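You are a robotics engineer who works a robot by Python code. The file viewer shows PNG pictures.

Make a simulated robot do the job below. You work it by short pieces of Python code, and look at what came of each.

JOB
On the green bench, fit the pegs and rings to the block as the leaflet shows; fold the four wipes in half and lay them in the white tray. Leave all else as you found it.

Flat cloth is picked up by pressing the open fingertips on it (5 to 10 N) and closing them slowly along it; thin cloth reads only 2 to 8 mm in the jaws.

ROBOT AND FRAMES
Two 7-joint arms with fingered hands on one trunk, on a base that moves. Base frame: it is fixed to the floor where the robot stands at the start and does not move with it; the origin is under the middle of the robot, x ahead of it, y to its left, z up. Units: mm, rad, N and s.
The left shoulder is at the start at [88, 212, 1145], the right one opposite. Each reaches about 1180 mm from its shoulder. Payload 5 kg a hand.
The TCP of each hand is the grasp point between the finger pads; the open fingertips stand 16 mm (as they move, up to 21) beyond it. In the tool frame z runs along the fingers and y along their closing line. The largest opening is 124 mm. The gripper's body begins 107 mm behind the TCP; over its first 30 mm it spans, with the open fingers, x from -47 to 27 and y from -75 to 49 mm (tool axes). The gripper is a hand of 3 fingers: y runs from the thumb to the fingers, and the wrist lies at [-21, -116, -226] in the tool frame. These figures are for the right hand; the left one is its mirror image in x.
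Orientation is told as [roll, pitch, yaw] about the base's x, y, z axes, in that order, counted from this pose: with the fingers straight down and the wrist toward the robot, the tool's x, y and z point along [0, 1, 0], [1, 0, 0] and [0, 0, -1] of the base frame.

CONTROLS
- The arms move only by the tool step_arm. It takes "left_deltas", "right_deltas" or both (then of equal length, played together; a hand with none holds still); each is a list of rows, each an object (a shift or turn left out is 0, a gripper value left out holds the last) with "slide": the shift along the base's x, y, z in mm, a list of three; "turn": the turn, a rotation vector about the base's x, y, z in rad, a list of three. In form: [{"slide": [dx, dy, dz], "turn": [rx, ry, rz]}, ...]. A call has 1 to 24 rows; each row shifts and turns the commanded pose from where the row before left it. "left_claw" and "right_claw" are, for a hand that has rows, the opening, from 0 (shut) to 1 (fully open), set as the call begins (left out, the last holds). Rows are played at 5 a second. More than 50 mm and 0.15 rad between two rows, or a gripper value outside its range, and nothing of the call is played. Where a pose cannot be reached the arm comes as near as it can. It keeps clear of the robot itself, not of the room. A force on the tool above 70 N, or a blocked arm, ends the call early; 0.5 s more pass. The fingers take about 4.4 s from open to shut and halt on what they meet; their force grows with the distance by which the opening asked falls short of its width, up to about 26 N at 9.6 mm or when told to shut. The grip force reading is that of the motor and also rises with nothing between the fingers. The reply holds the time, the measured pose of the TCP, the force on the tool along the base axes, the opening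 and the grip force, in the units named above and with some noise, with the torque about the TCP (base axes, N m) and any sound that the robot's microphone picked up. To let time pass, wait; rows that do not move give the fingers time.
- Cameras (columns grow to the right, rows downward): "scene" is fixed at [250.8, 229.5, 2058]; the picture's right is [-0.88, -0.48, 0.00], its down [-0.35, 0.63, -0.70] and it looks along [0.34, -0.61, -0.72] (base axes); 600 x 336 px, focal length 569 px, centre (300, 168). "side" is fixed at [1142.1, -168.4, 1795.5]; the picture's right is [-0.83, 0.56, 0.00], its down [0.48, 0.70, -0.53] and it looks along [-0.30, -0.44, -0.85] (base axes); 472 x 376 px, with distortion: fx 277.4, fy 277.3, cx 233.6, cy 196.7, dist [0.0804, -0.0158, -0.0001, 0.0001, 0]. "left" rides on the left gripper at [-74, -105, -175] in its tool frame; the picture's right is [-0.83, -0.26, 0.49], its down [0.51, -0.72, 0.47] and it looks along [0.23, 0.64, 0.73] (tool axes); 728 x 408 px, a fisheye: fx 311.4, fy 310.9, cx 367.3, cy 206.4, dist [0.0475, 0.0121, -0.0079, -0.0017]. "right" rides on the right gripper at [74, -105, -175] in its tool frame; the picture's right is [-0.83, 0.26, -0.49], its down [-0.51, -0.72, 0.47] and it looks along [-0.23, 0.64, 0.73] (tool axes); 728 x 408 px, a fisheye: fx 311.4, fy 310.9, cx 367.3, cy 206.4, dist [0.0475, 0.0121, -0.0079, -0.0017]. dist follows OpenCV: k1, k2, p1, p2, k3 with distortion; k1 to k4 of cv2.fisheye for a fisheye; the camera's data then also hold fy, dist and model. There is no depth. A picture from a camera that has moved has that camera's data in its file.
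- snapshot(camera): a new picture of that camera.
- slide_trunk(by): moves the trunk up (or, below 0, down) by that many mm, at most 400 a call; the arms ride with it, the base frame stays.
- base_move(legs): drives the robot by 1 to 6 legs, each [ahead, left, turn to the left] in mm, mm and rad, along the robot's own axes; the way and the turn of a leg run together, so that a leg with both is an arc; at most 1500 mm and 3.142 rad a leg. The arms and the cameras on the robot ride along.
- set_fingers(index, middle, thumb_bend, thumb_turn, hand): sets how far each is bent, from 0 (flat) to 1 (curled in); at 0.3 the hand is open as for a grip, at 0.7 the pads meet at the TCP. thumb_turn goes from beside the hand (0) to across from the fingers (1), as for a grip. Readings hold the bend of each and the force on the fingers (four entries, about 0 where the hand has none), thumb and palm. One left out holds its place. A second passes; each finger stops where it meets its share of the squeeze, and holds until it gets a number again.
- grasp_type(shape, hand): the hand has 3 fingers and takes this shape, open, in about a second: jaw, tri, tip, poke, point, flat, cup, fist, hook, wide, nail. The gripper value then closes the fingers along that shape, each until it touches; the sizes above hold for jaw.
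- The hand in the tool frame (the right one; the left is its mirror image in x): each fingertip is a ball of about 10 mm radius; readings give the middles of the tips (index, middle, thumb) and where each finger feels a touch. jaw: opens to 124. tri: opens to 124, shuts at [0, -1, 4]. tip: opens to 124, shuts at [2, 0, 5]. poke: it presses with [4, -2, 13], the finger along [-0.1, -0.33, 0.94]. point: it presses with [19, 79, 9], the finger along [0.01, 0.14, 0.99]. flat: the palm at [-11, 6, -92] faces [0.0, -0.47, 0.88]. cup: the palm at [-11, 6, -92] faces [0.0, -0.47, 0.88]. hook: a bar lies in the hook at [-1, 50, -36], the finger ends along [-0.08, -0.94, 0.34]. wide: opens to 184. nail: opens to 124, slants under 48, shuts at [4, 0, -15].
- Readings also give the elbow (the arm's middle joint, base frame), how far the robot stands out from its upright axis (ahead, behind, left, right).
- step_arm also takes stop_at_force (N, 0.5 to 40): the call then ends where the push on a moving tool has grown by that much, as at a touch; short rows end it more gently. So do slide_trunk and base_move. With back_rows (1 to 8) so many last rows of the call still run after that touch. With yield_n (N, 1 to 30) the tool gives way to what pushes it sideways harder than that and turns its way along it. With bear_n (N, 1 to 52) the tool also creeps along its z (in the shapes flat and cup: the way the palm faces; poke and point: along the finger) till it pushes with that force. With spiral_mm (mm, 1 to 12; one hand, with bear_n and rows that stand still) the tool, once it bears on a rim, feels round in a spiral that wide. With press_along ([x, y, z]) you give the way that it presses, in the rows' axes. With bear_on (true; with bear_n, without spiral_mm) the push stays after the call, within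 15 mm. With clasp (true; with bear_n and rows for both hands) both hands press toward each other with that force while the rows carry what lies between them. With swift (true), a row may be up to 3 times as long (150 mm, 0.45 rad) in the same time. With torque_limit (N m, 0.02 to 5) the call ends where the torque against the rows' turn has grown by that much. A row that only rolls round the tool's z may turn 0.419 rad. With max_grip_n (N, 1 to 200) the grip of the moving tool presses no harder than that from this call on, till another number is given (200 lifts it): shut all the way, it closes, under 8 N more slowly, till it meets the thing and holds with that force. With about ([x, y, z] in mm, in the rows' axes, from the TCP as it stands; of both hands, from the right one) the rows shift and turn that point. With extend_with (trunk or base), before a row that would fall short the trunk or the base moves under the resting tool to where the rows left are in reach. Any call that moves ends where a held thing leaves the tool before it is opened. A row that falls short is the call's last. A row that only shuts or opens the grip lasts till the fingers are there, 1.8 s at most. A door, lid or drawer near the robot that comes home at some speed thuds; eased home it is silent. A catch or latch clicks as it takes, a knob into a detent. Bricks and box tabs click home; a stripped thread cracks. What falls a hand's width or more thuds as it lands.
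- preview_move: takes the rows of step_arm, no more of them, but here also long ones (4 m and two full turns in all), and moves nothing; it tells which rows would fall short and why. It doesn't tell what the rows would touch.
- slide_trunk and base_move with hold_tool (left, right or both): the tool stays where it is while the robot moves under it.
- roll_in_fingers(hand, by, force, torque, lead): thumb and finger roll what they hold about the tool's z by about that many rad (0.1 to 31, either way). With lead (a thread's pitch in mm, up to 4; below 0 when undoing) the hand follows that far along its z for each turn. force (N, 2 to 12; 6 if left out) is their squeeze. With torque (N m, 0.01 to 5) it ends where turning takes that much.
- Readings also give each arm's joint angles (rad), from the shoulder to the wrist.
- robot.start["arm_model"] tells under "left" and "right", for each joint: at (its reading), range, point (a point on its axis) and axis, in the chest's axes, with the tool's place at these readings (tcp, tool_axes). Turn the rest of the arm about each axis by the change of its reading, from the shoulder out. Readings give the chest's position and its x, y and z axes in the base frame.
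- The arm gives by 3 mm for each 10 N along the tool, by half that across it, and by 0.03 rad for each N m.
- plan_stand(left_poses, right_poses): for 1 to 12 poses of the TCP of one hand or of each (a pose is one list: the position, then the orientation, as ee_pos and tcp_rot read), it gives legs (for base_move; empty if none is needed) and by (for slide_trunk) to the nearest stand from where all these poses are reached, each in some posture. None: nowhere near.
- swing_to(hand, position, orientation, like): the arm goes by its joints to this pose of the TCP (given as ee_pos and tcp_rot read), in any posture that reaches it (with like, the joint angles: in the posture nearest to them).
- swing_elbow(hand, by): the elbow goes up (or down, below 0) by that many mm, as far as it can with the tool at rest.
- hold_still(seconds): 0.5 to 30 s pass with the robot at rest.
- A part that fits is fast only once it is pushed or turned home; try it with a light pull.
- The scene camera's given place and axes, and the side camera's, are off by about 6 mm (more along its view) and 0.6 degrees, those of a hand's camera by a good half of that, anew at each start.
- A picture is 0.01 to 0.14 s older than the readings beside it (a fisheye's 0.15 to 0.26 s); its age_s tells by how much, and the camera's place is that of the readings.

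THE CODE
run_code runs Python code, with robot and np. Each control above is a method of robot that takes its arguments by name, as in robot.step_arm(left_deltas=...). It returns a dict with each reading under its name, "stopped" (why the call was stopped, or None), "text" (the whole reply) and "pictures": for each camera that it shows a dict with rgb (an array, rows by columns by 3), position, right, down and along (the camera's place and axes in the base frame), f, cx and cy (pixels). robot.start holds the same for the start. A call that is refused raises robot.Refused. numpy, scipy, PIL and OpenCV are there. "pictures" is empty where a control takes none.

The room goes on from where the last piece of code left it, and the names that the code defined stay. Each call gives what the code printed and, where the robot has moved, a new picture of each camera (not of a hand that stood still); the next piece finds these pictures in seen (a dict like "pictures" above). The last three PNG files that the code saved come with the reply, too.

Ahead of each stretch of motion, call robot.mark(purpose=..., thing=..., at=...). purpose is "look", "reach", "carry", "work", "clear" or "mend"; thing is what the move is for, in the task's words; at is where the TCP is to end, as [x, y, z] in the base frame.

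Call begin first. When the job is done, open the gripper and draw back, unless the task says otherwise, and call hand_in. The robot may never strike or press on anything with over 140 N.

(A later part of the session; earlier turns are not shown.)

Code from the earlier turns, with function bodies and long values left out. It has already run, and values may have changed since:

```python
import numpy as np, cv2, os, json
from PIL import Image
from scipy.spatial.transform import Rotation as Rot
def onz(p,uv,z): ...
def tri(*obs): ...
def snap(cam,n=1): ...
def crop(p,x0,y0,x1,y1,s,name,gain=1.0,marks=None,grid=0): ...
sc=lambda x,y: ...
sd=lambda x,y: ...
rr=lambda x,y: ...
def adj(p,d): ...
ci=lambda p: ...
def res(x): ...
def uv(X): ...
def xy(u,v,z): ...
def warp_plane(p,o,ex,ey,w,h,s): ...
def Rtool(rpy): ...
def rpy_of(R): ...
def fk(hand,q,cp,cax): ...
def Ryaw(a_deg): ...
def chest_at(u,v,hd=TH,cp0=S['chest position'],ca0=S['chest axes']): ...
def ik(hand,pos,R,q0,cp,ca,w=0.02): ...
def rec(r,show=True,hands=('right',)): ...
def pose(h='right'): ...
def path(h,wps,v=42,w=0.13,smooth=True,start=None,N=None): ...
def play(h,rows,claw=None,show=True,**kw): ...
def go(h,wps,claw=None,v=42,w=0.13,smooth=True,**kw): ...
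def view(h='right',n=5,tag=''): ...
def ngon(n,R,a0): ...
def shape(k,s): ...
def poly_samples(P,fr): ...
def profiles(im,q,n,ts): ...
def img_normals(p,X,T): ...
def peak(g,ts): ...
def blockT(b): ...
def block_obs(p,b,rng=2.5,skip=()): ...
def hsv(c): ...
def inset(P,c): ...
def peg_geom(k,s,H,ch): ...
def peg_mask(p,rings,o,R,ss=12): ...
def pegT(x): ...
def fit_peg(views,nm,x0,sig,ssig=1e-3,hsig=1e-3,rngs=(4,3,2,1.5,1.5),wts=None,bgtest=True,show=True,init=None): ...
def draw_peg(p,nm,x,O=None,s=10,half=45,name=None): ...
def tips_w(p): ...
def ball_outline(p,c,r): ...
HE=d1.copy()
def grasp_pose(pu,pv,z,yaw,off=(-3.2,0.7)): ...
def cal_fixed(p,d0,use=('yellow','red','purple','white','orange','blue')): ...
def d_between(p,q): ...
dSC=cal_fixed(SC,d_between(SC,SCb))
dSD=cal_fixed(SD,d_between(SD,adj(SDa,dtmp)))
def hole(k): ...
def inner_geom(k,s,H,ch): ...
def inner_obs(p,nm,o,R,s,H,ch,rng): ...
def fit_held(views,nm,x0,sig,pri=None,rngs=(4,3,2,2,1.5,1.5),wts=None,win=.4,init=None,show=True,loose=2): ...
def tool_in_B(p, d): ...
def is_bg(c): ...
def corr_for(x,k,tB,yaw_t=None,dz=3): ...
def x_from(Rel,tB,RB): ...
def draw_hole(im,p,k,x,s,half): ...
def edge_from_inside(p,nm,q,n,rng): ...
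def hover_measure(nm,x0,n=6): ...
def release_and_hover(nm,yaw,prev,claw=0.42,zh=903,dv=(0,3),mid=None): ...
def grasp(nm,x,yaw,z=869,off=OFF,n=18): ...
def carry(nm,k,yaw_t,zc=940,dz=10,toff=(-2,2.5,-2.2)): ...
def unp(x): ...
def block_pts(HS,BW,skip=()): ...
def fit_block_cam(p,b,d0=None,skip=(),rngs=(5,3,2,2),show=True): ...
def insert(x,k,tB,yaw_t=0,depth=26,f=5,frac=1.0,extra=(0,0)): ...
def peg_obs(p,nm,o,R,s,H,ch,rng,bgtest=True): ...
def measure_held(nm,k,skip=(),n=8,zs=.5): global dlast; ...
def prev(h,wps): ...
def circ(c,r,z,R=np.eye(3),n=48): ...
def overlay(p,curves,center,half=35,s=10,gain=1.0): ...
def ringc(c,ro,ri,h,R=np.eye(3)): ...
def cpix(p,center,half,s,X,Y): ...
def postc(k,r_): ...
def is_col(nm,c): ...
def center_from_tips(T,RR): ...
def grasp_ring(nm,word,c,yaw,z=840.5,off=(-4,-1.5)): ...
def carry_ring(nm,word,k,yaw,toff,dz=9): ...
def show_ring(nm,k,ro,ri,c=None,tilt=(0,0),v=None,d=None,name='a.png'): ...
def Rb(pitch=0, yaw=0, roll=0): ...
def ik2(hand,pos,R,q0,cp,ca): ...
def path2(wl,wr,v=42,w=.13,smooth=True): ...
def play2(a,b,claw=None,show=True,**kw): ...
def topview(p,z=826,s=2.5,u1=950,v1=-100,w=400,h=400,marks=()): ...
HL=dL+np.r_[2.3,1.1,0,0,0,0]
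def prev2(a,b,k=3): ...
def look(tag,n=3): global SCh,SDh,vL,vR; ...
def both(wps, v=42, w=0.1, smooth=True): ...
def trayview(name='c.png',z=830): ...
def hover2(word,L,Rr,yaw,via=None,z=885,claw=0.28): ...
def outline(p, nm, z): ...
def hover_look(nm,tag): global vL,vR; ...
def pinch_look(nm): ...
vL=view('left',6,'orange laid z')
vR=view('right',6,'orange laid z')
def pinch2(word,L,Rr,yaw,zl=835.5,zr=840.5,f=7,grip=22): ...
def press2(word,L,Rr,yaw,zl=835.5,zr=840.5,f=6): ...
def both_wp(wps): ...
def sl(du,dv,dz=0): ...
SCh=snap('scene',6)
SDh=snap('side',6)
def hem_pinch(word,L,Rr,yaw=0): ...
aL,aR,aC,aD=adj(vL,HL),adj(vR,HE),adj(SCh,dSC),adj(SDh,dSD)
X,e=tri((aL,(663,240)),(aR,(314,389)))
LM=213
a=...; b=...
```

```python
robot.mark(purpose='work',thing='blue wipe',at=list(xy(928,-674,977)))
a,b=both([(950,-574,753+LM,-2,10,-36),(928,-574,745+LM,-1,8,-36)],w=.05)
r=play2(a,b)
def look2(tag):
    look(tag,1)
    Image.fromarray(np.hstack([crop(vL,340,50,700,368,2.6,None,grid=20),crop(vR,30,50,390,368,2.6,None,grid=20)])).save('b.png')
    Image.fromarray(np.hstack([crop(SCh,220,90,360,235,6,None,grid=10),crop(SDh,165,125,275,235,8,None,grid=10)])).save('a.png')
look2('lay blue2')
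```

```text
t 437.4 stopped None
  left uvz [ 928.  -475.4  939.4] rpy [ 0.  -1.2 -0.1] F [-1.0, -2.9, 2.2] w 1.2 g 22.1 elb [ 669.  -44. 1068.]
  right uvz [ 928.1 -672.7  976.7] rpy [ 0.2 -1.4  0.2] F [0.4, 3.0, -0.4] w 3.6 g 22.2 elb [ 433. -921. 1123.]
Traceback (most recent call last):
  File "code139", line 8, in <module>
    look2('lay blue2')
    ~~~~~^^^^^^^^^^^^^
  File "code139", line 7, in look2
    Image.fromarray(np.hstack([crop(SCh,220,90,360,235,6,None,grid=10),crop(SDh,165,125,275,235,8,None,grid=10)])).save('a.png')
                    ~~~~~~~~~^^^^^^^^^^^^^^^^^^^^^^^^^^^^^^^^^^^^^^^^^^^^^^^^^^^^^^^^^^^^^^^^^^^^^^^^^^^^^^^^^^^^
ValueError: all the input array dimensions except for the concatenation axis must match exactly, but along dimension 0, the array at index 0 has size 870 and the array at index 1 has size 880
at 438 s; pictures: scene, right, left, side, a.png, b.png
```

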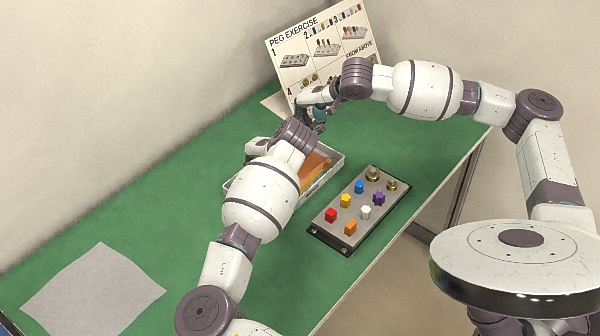

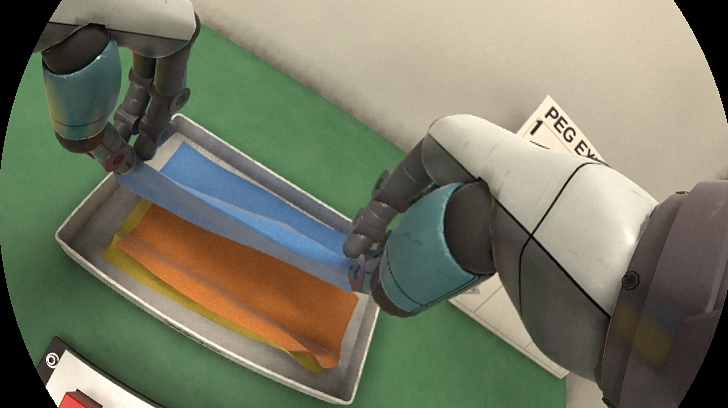

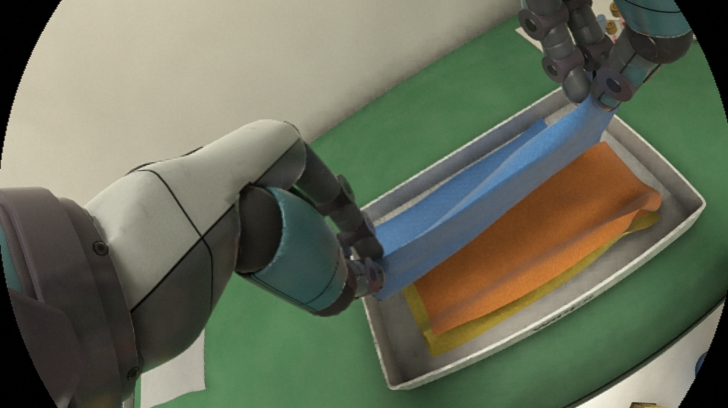

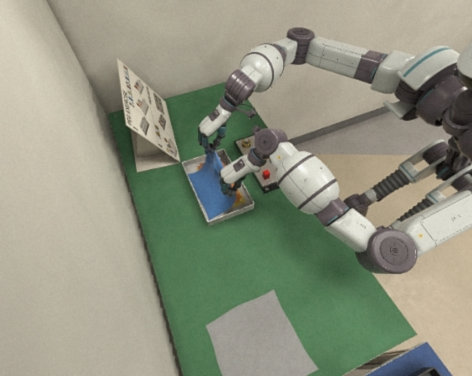

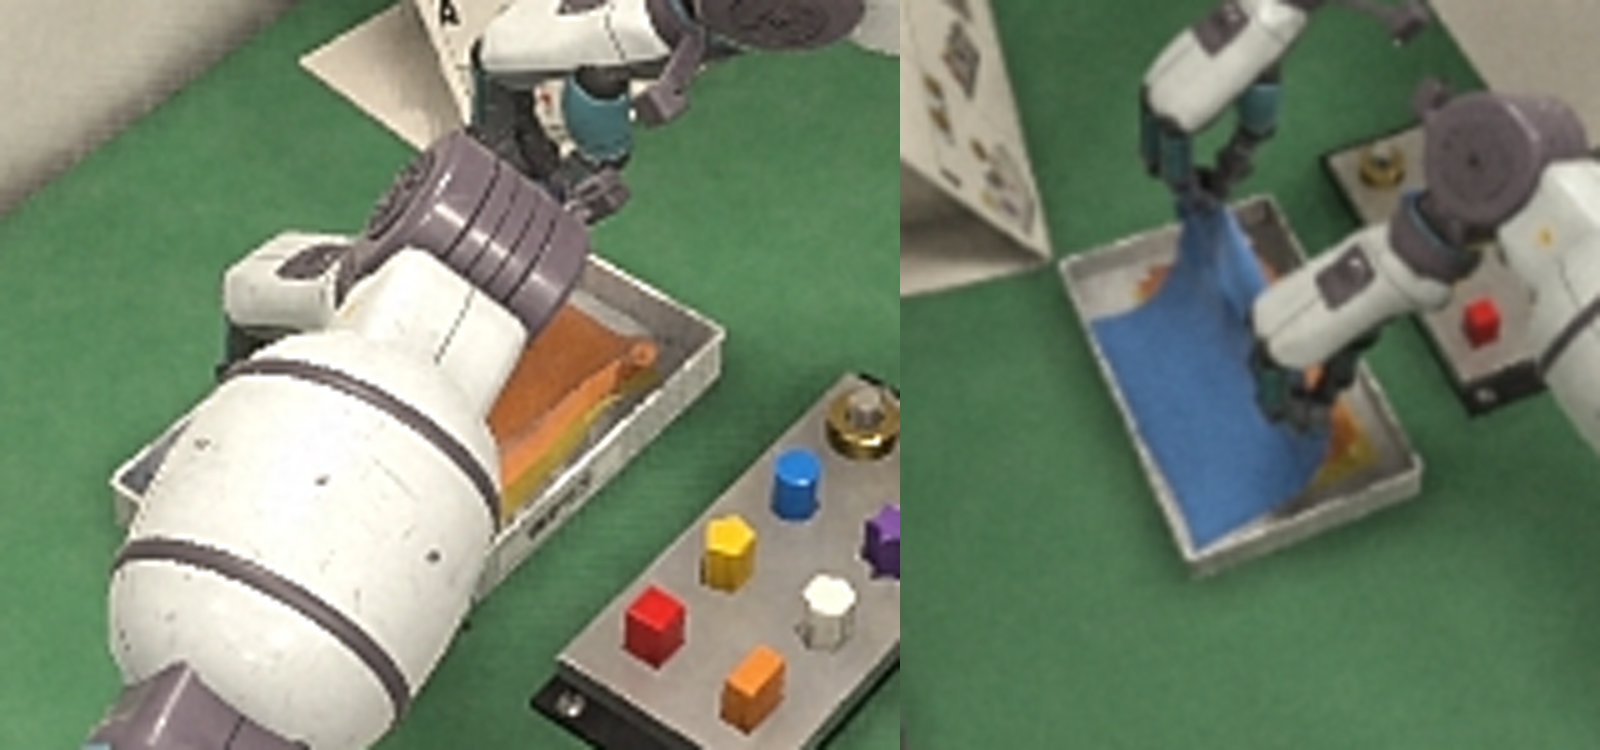

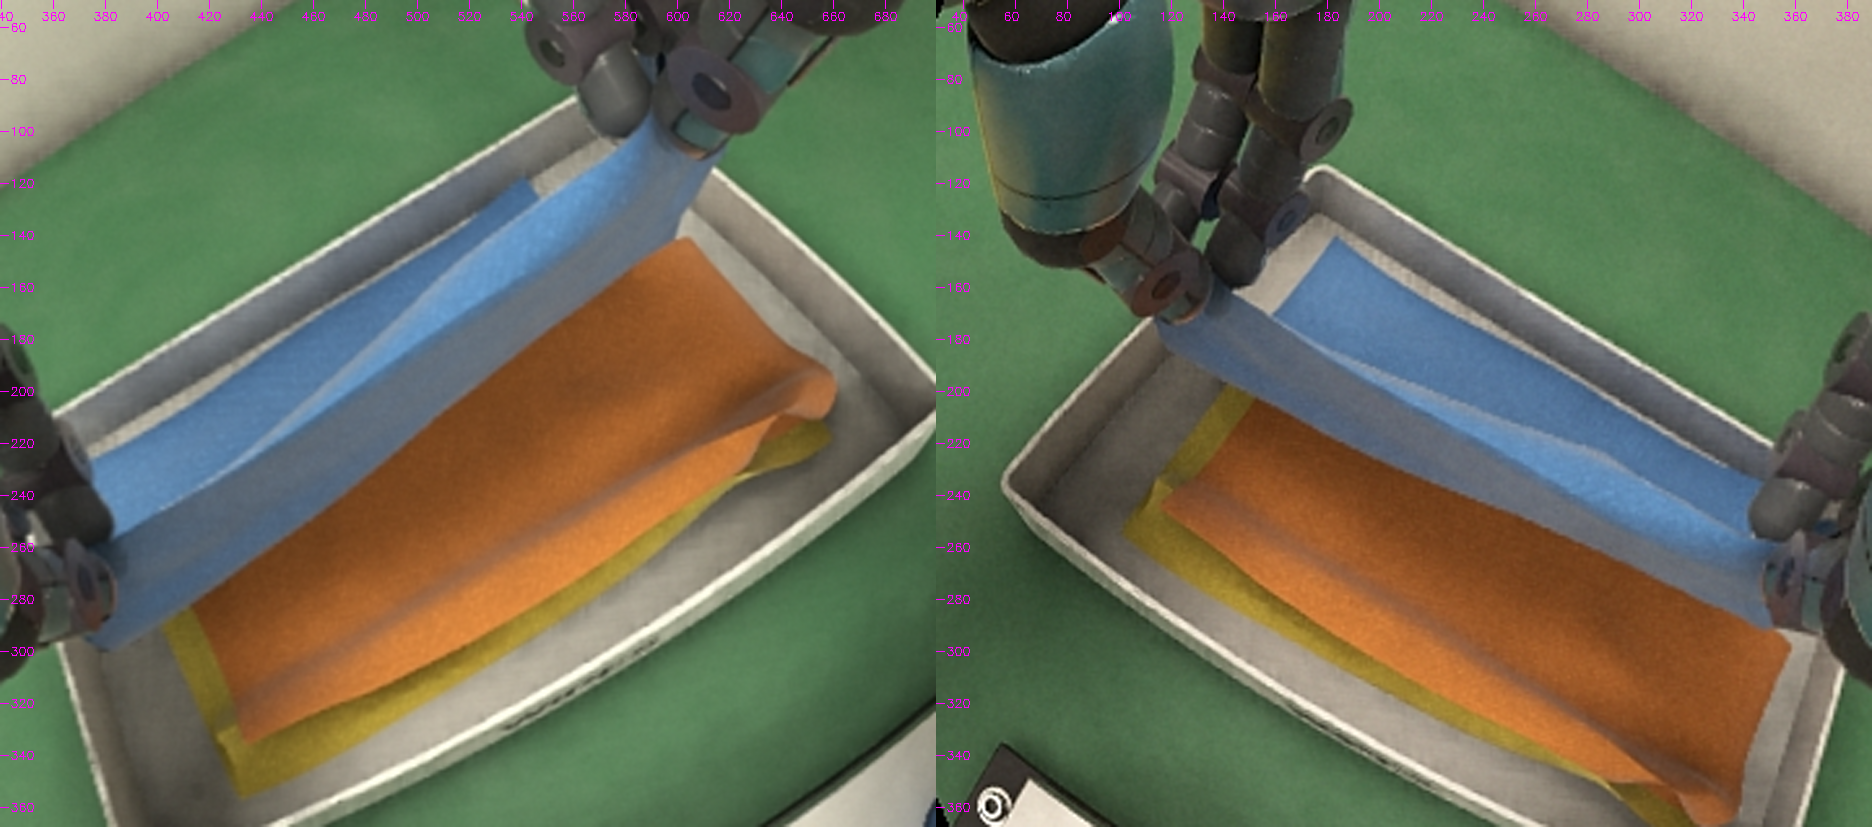

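```python
def look2(tag):
    look(tag,2)
    Image.fromarray(np.hstack([crop(vL,340,50,700,368,2.6,None,grid=20),crop(vR,30,50,390,368,2.6,None,grid=20)])).save('b.png')
    Image.fromarray(np.hstack([crop(SCh,220,90,360,234,6,None,grid=10),crop(SDh,165,126,275,234,8,None,grid=10)])).save('a.png')
    trayview()
look2('lay blue2')
aL,aR,aC,aD=adj(vL,HL),adj(vR,HE),adj(SCh,dSC),adj(SDh,dSD)
print(uv(onz(aR,(184,140),830)).round(1),uv(onz(aL,(541.5,118),826)).round(1))
```

```text
[[1047.5 -452.9  830. ]] [[1053.7 -697.8  826. ]]
at 438 s; pictures: b.png, a.png, c.png
```

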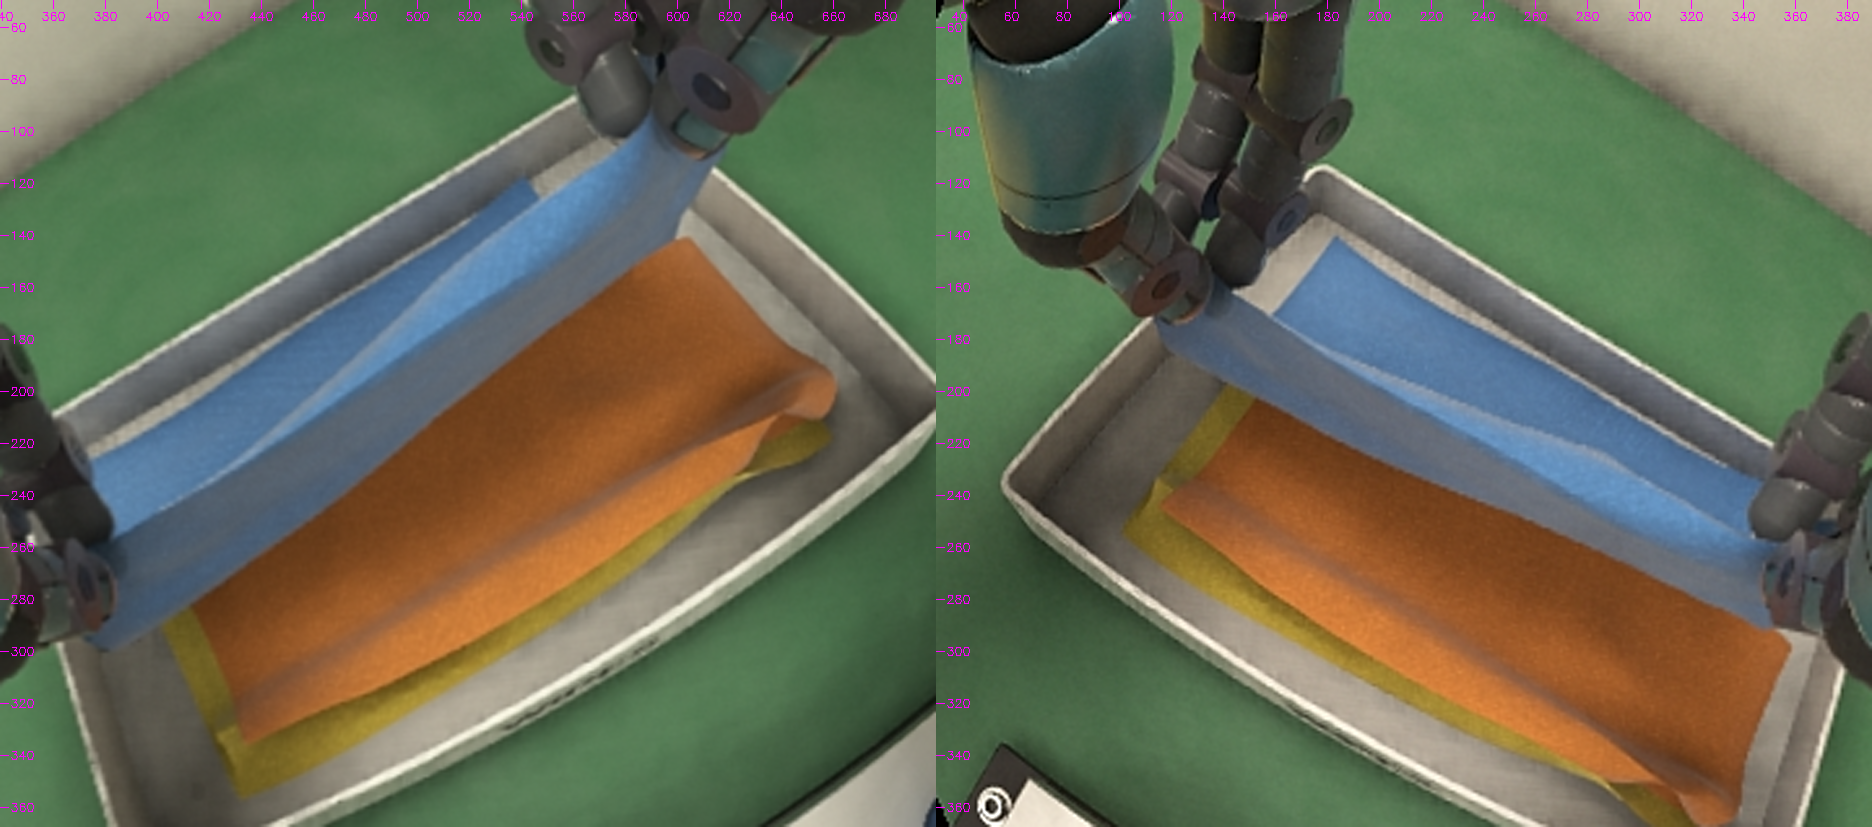

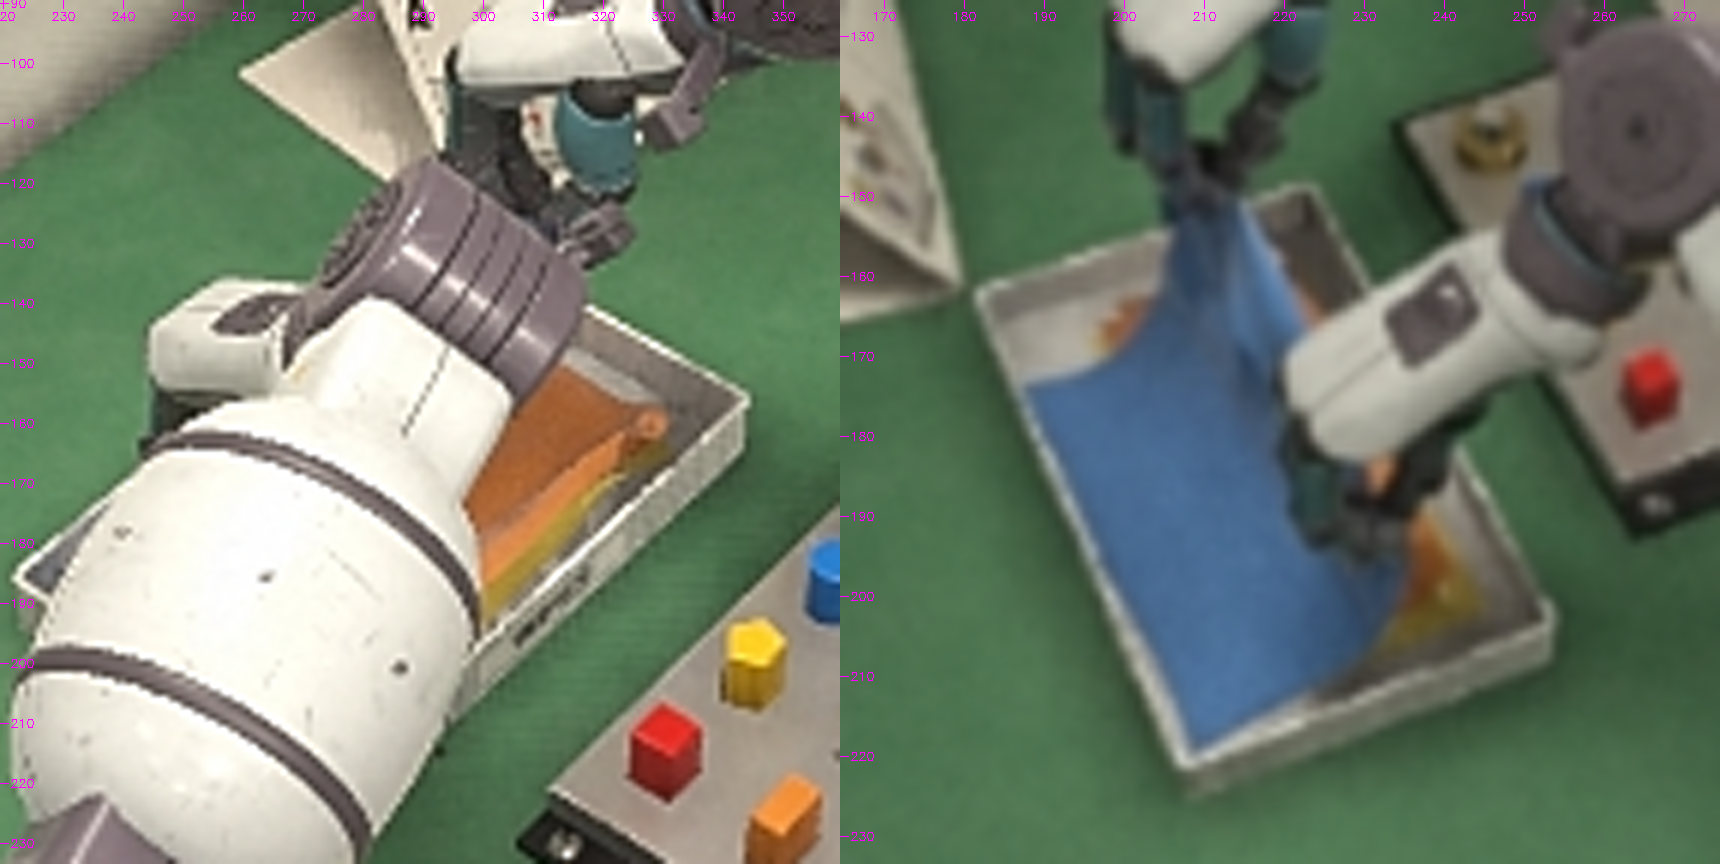

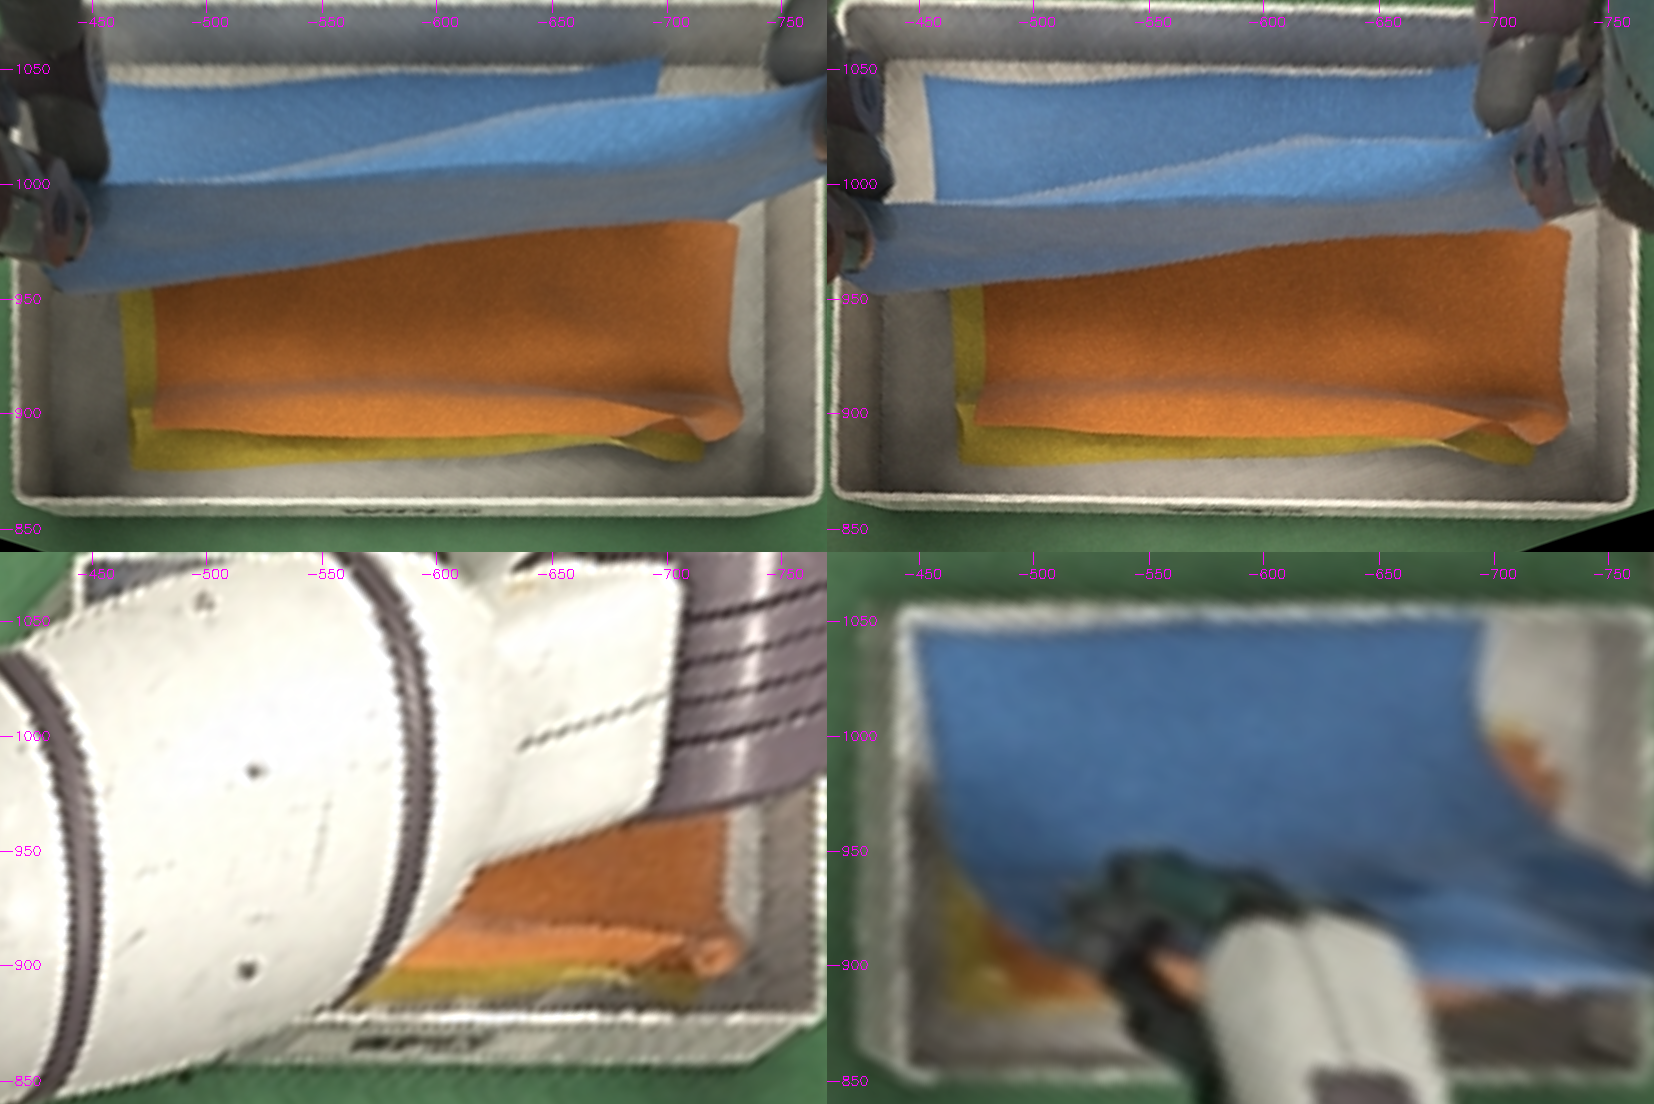

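```python
robot.mark(purpose='work',thing='blue wipe',at=list(xy(1012,-683,894)))
wl=[(xy(914,-478,937),Rb(-1)),(xy(912,-480,922),Rb(-6)),(xy(943,-484,906),Rb(-16)),(xy(984,-485,891),Rb(-24))]
wr=[(xy(907,-675,974),Rb(-1)),(xy(907,-677,957),Rb(-6)),(xy(958,-682,926),Rb(-16)),(xy(1012,-683,894),Rb(-22))]
def sync2(wl,wr,n):
    # same number of rows for each leg, for both hands
    out=[]
    for h,w in(('left',wl),('right',wr)):
        p,R=pose(h); Ps=[p]+[x[0] for x in w]; Rs=[R]+[x[1] for x in w]; T=np.r_[0,np.cumsum(n)]
        from scipy.spatial.transform import Slerp
        ts=np.r_[0,0,np.arange(T[-1]+1),T[-1],T[-1]]
        PP=np.array([np.interp(ts,T,np.array(Ps)[:,i]) for i in range(3)]).T; RR=Slerp(T,Rot.from_matrix(Rs))(ts)
        PP=.25*PP[:-2]+.5*PP[1:-1]+.25*PP[2:]
        RR=[Rot.concatenate([RR[i],RR[i+1],RR[i+2]]).mean(weights=[1,2,1]) for i in range(len(ts)-2)]
        out.append([dict(slide=[float(x) for x in PP[i+1]-PP[i]],turn=[float(x) for x in (RR[i+1]*RR[i].inv()).as_rotvec()]) for i in range(len(PP)-1)])
    return out
a,b=sync2(wl,wr,[3,2,4,4]); prev2(a,b)
r=play2(a,b)
look2('lay blue3')
```

```text
15 every row is in reach
left fingertips at the last pose, as now bent (base frame): [[883.0, -674.0, 892.0], [881.0, -650.0, 888.0], [868.0, -665.0, 886.0]]
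right fingertips at the last pose, as now bent (base frame): [[880.0, -858.0, 896.0], [865.0, -880.0, 895.0], [861.0, -864.0, 893.0]]
t 441.0 stopped None
  left uvz [ 984.1 -485.2  889.9] rpy [  0.2 -23.5   0.1] F [-0.7, -1.7, 1.1] w 1.2 g 21.8 elb [ 662.  -40. 1038.]
  right uvz [1011.5 -684.2  895.4] rpy [  0.  -21.4   0.1] F [-0.3, 1.8, 0.2] w 3.6 g 21.9 elb [ 430. -916. 1073.]
at 446 s; pictures: scene, right, left, side, b.png, a.png, c.png
```

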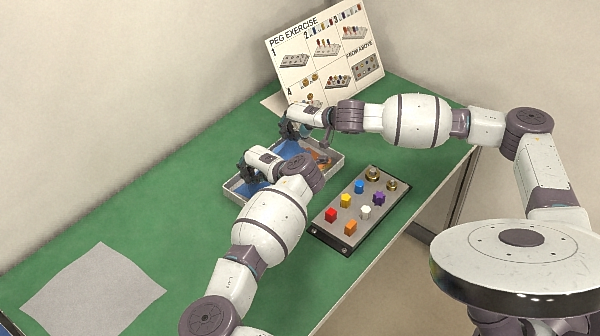

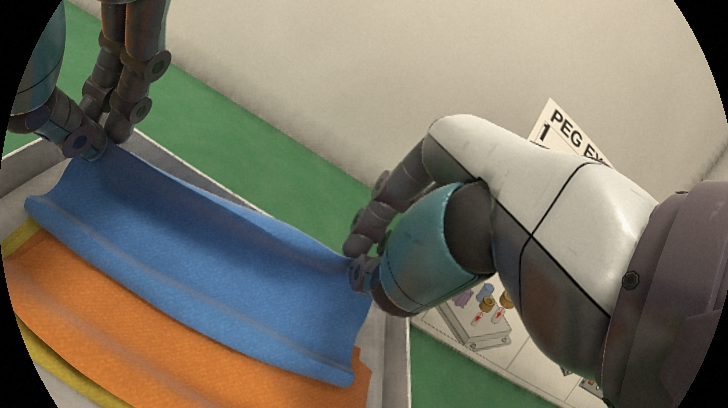

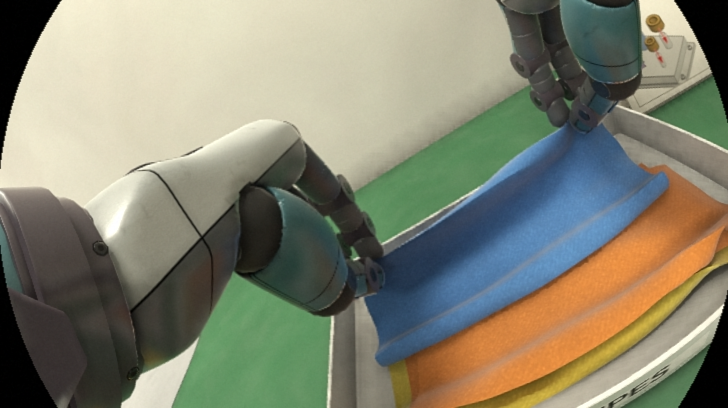

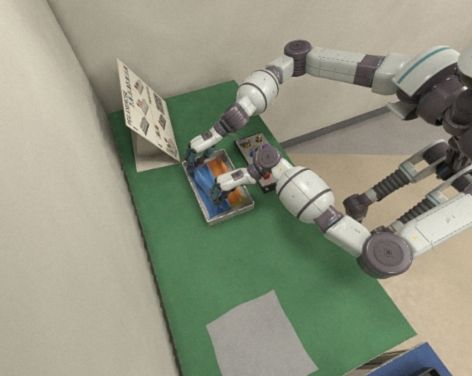

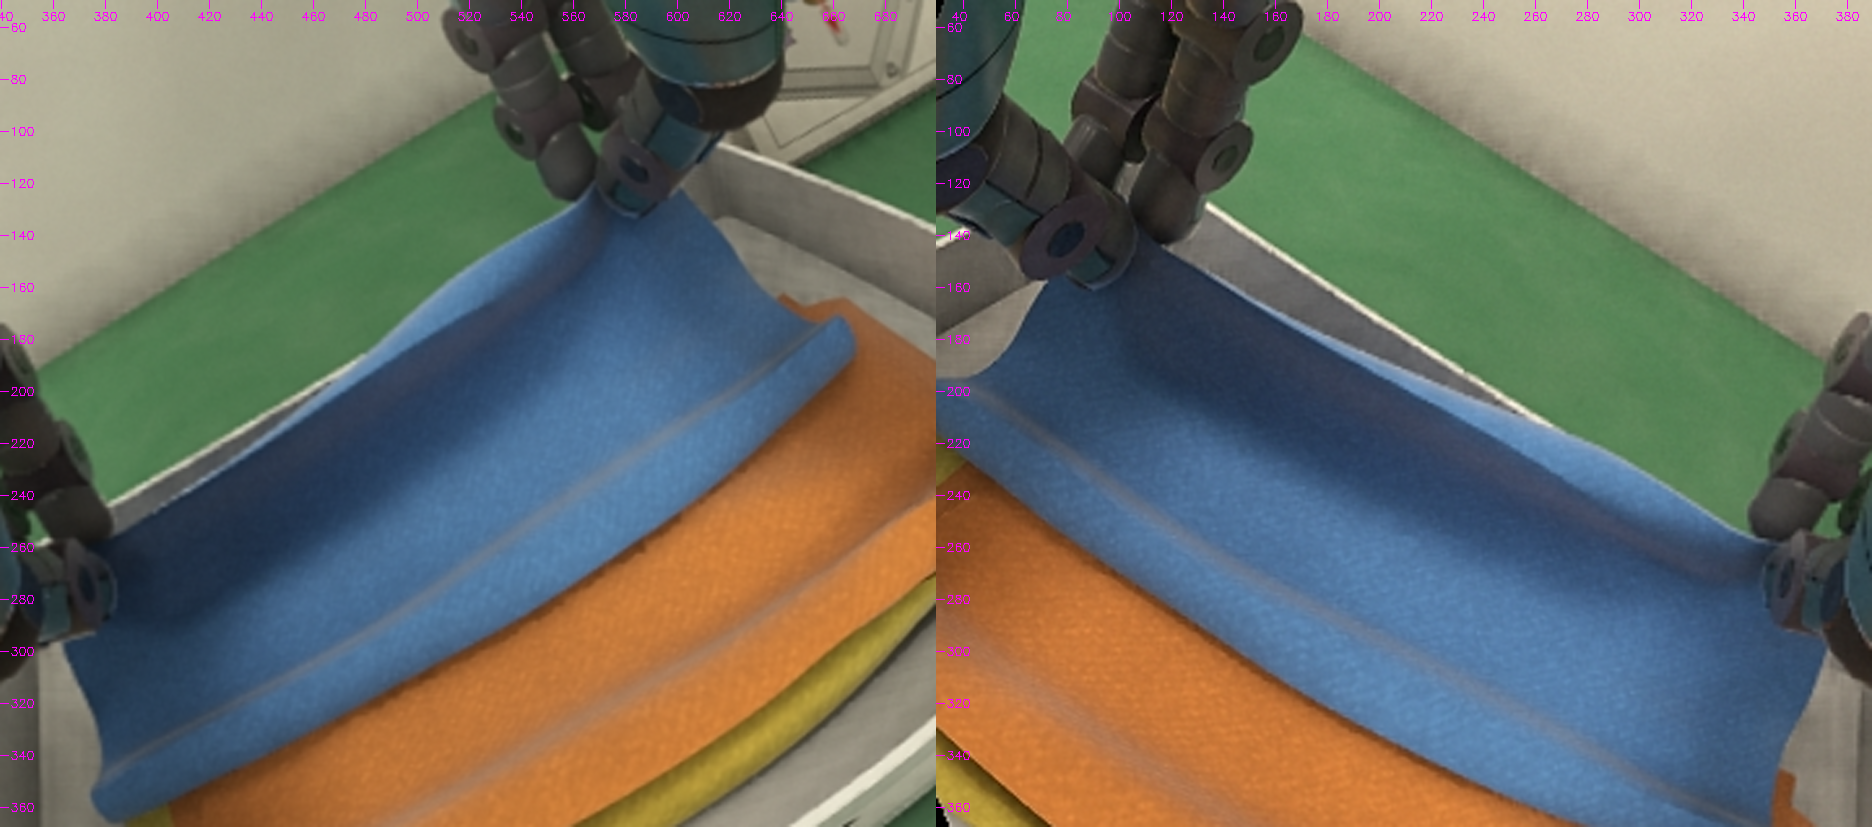

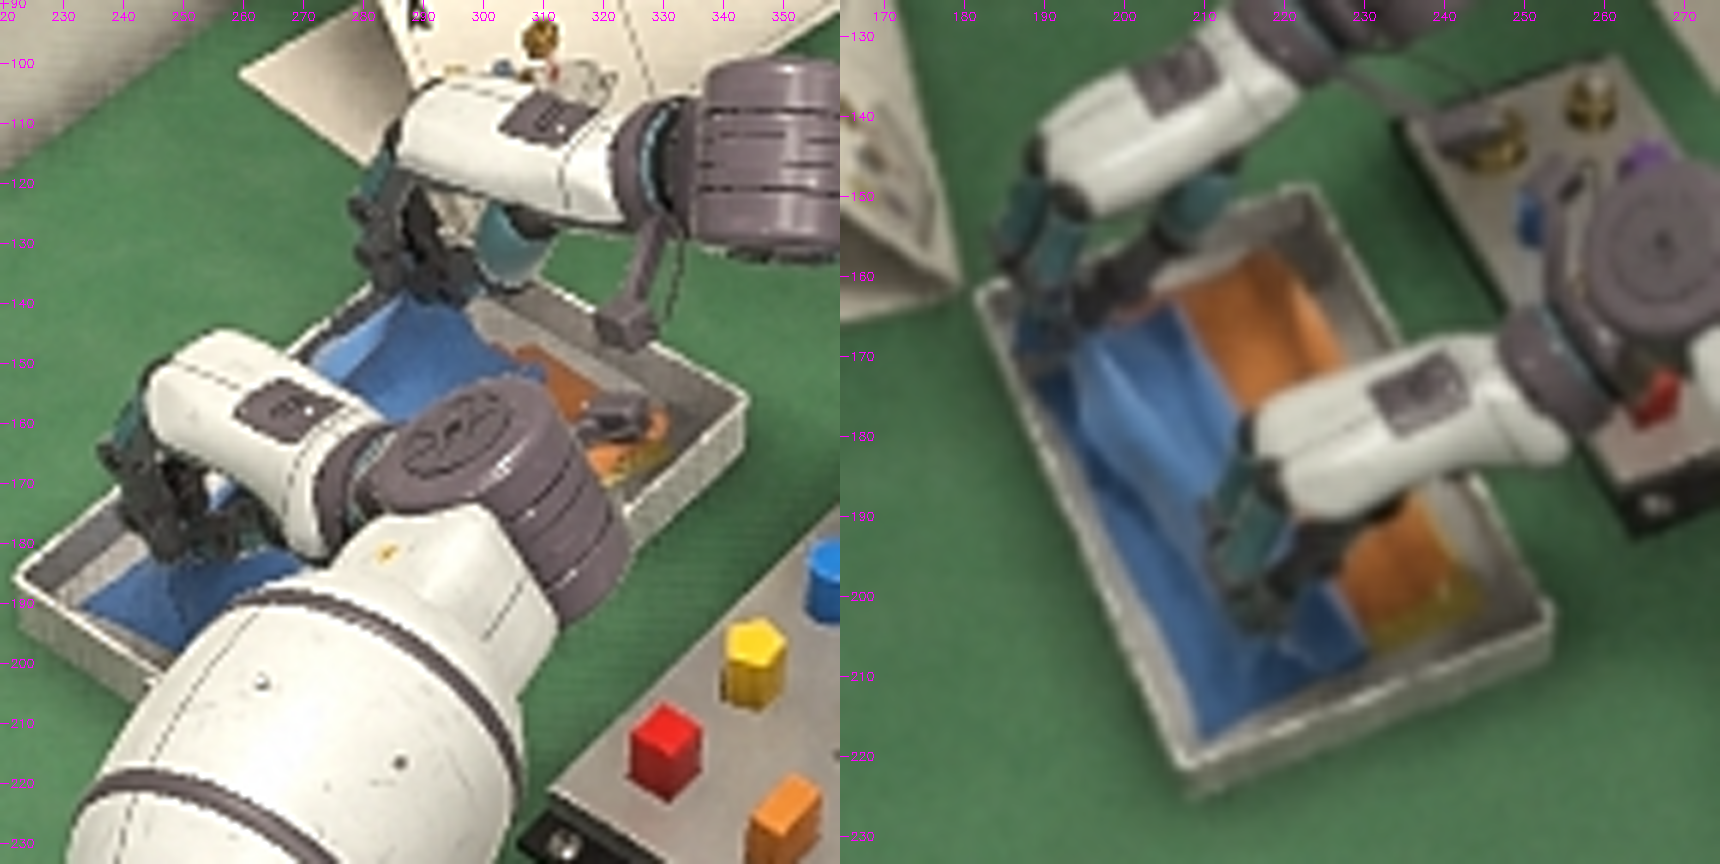

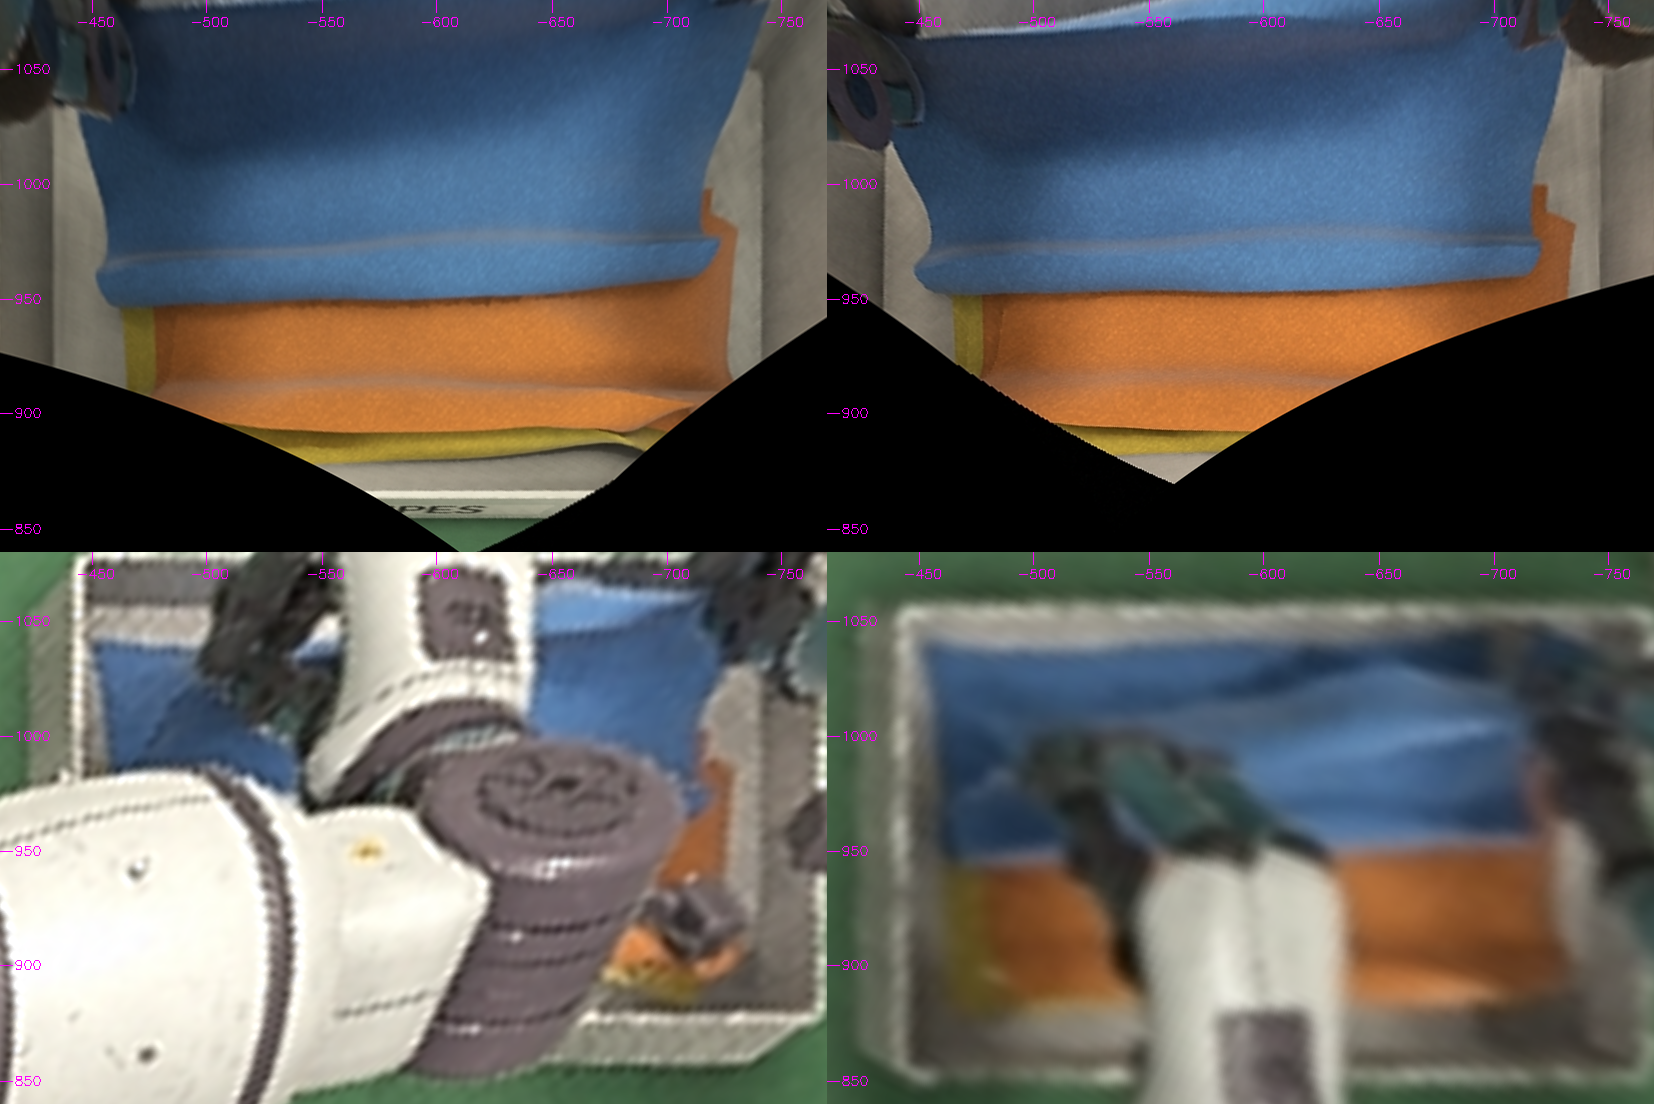

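```python
SCh=snap('scene',8); SDh=snap('side',8)
Image.fromarray(np.hstack([crop(SCh,225,160,285,220,15,None,gain=1.7,grid=10),crop(SDh,190,170,250,230,15,None,gain=1.7,grid=10)])).save('a.png')
Image.fromarray(np.hstack([crop(SCh,260,120,320,180,15,None,gain=1.6,grid=10),crop(SDh,175,145,235,205,15,None,gain=1.6,grid=10)])).save('b.png')
```

```text
at 456 s; pictures: a.png, b.png
```

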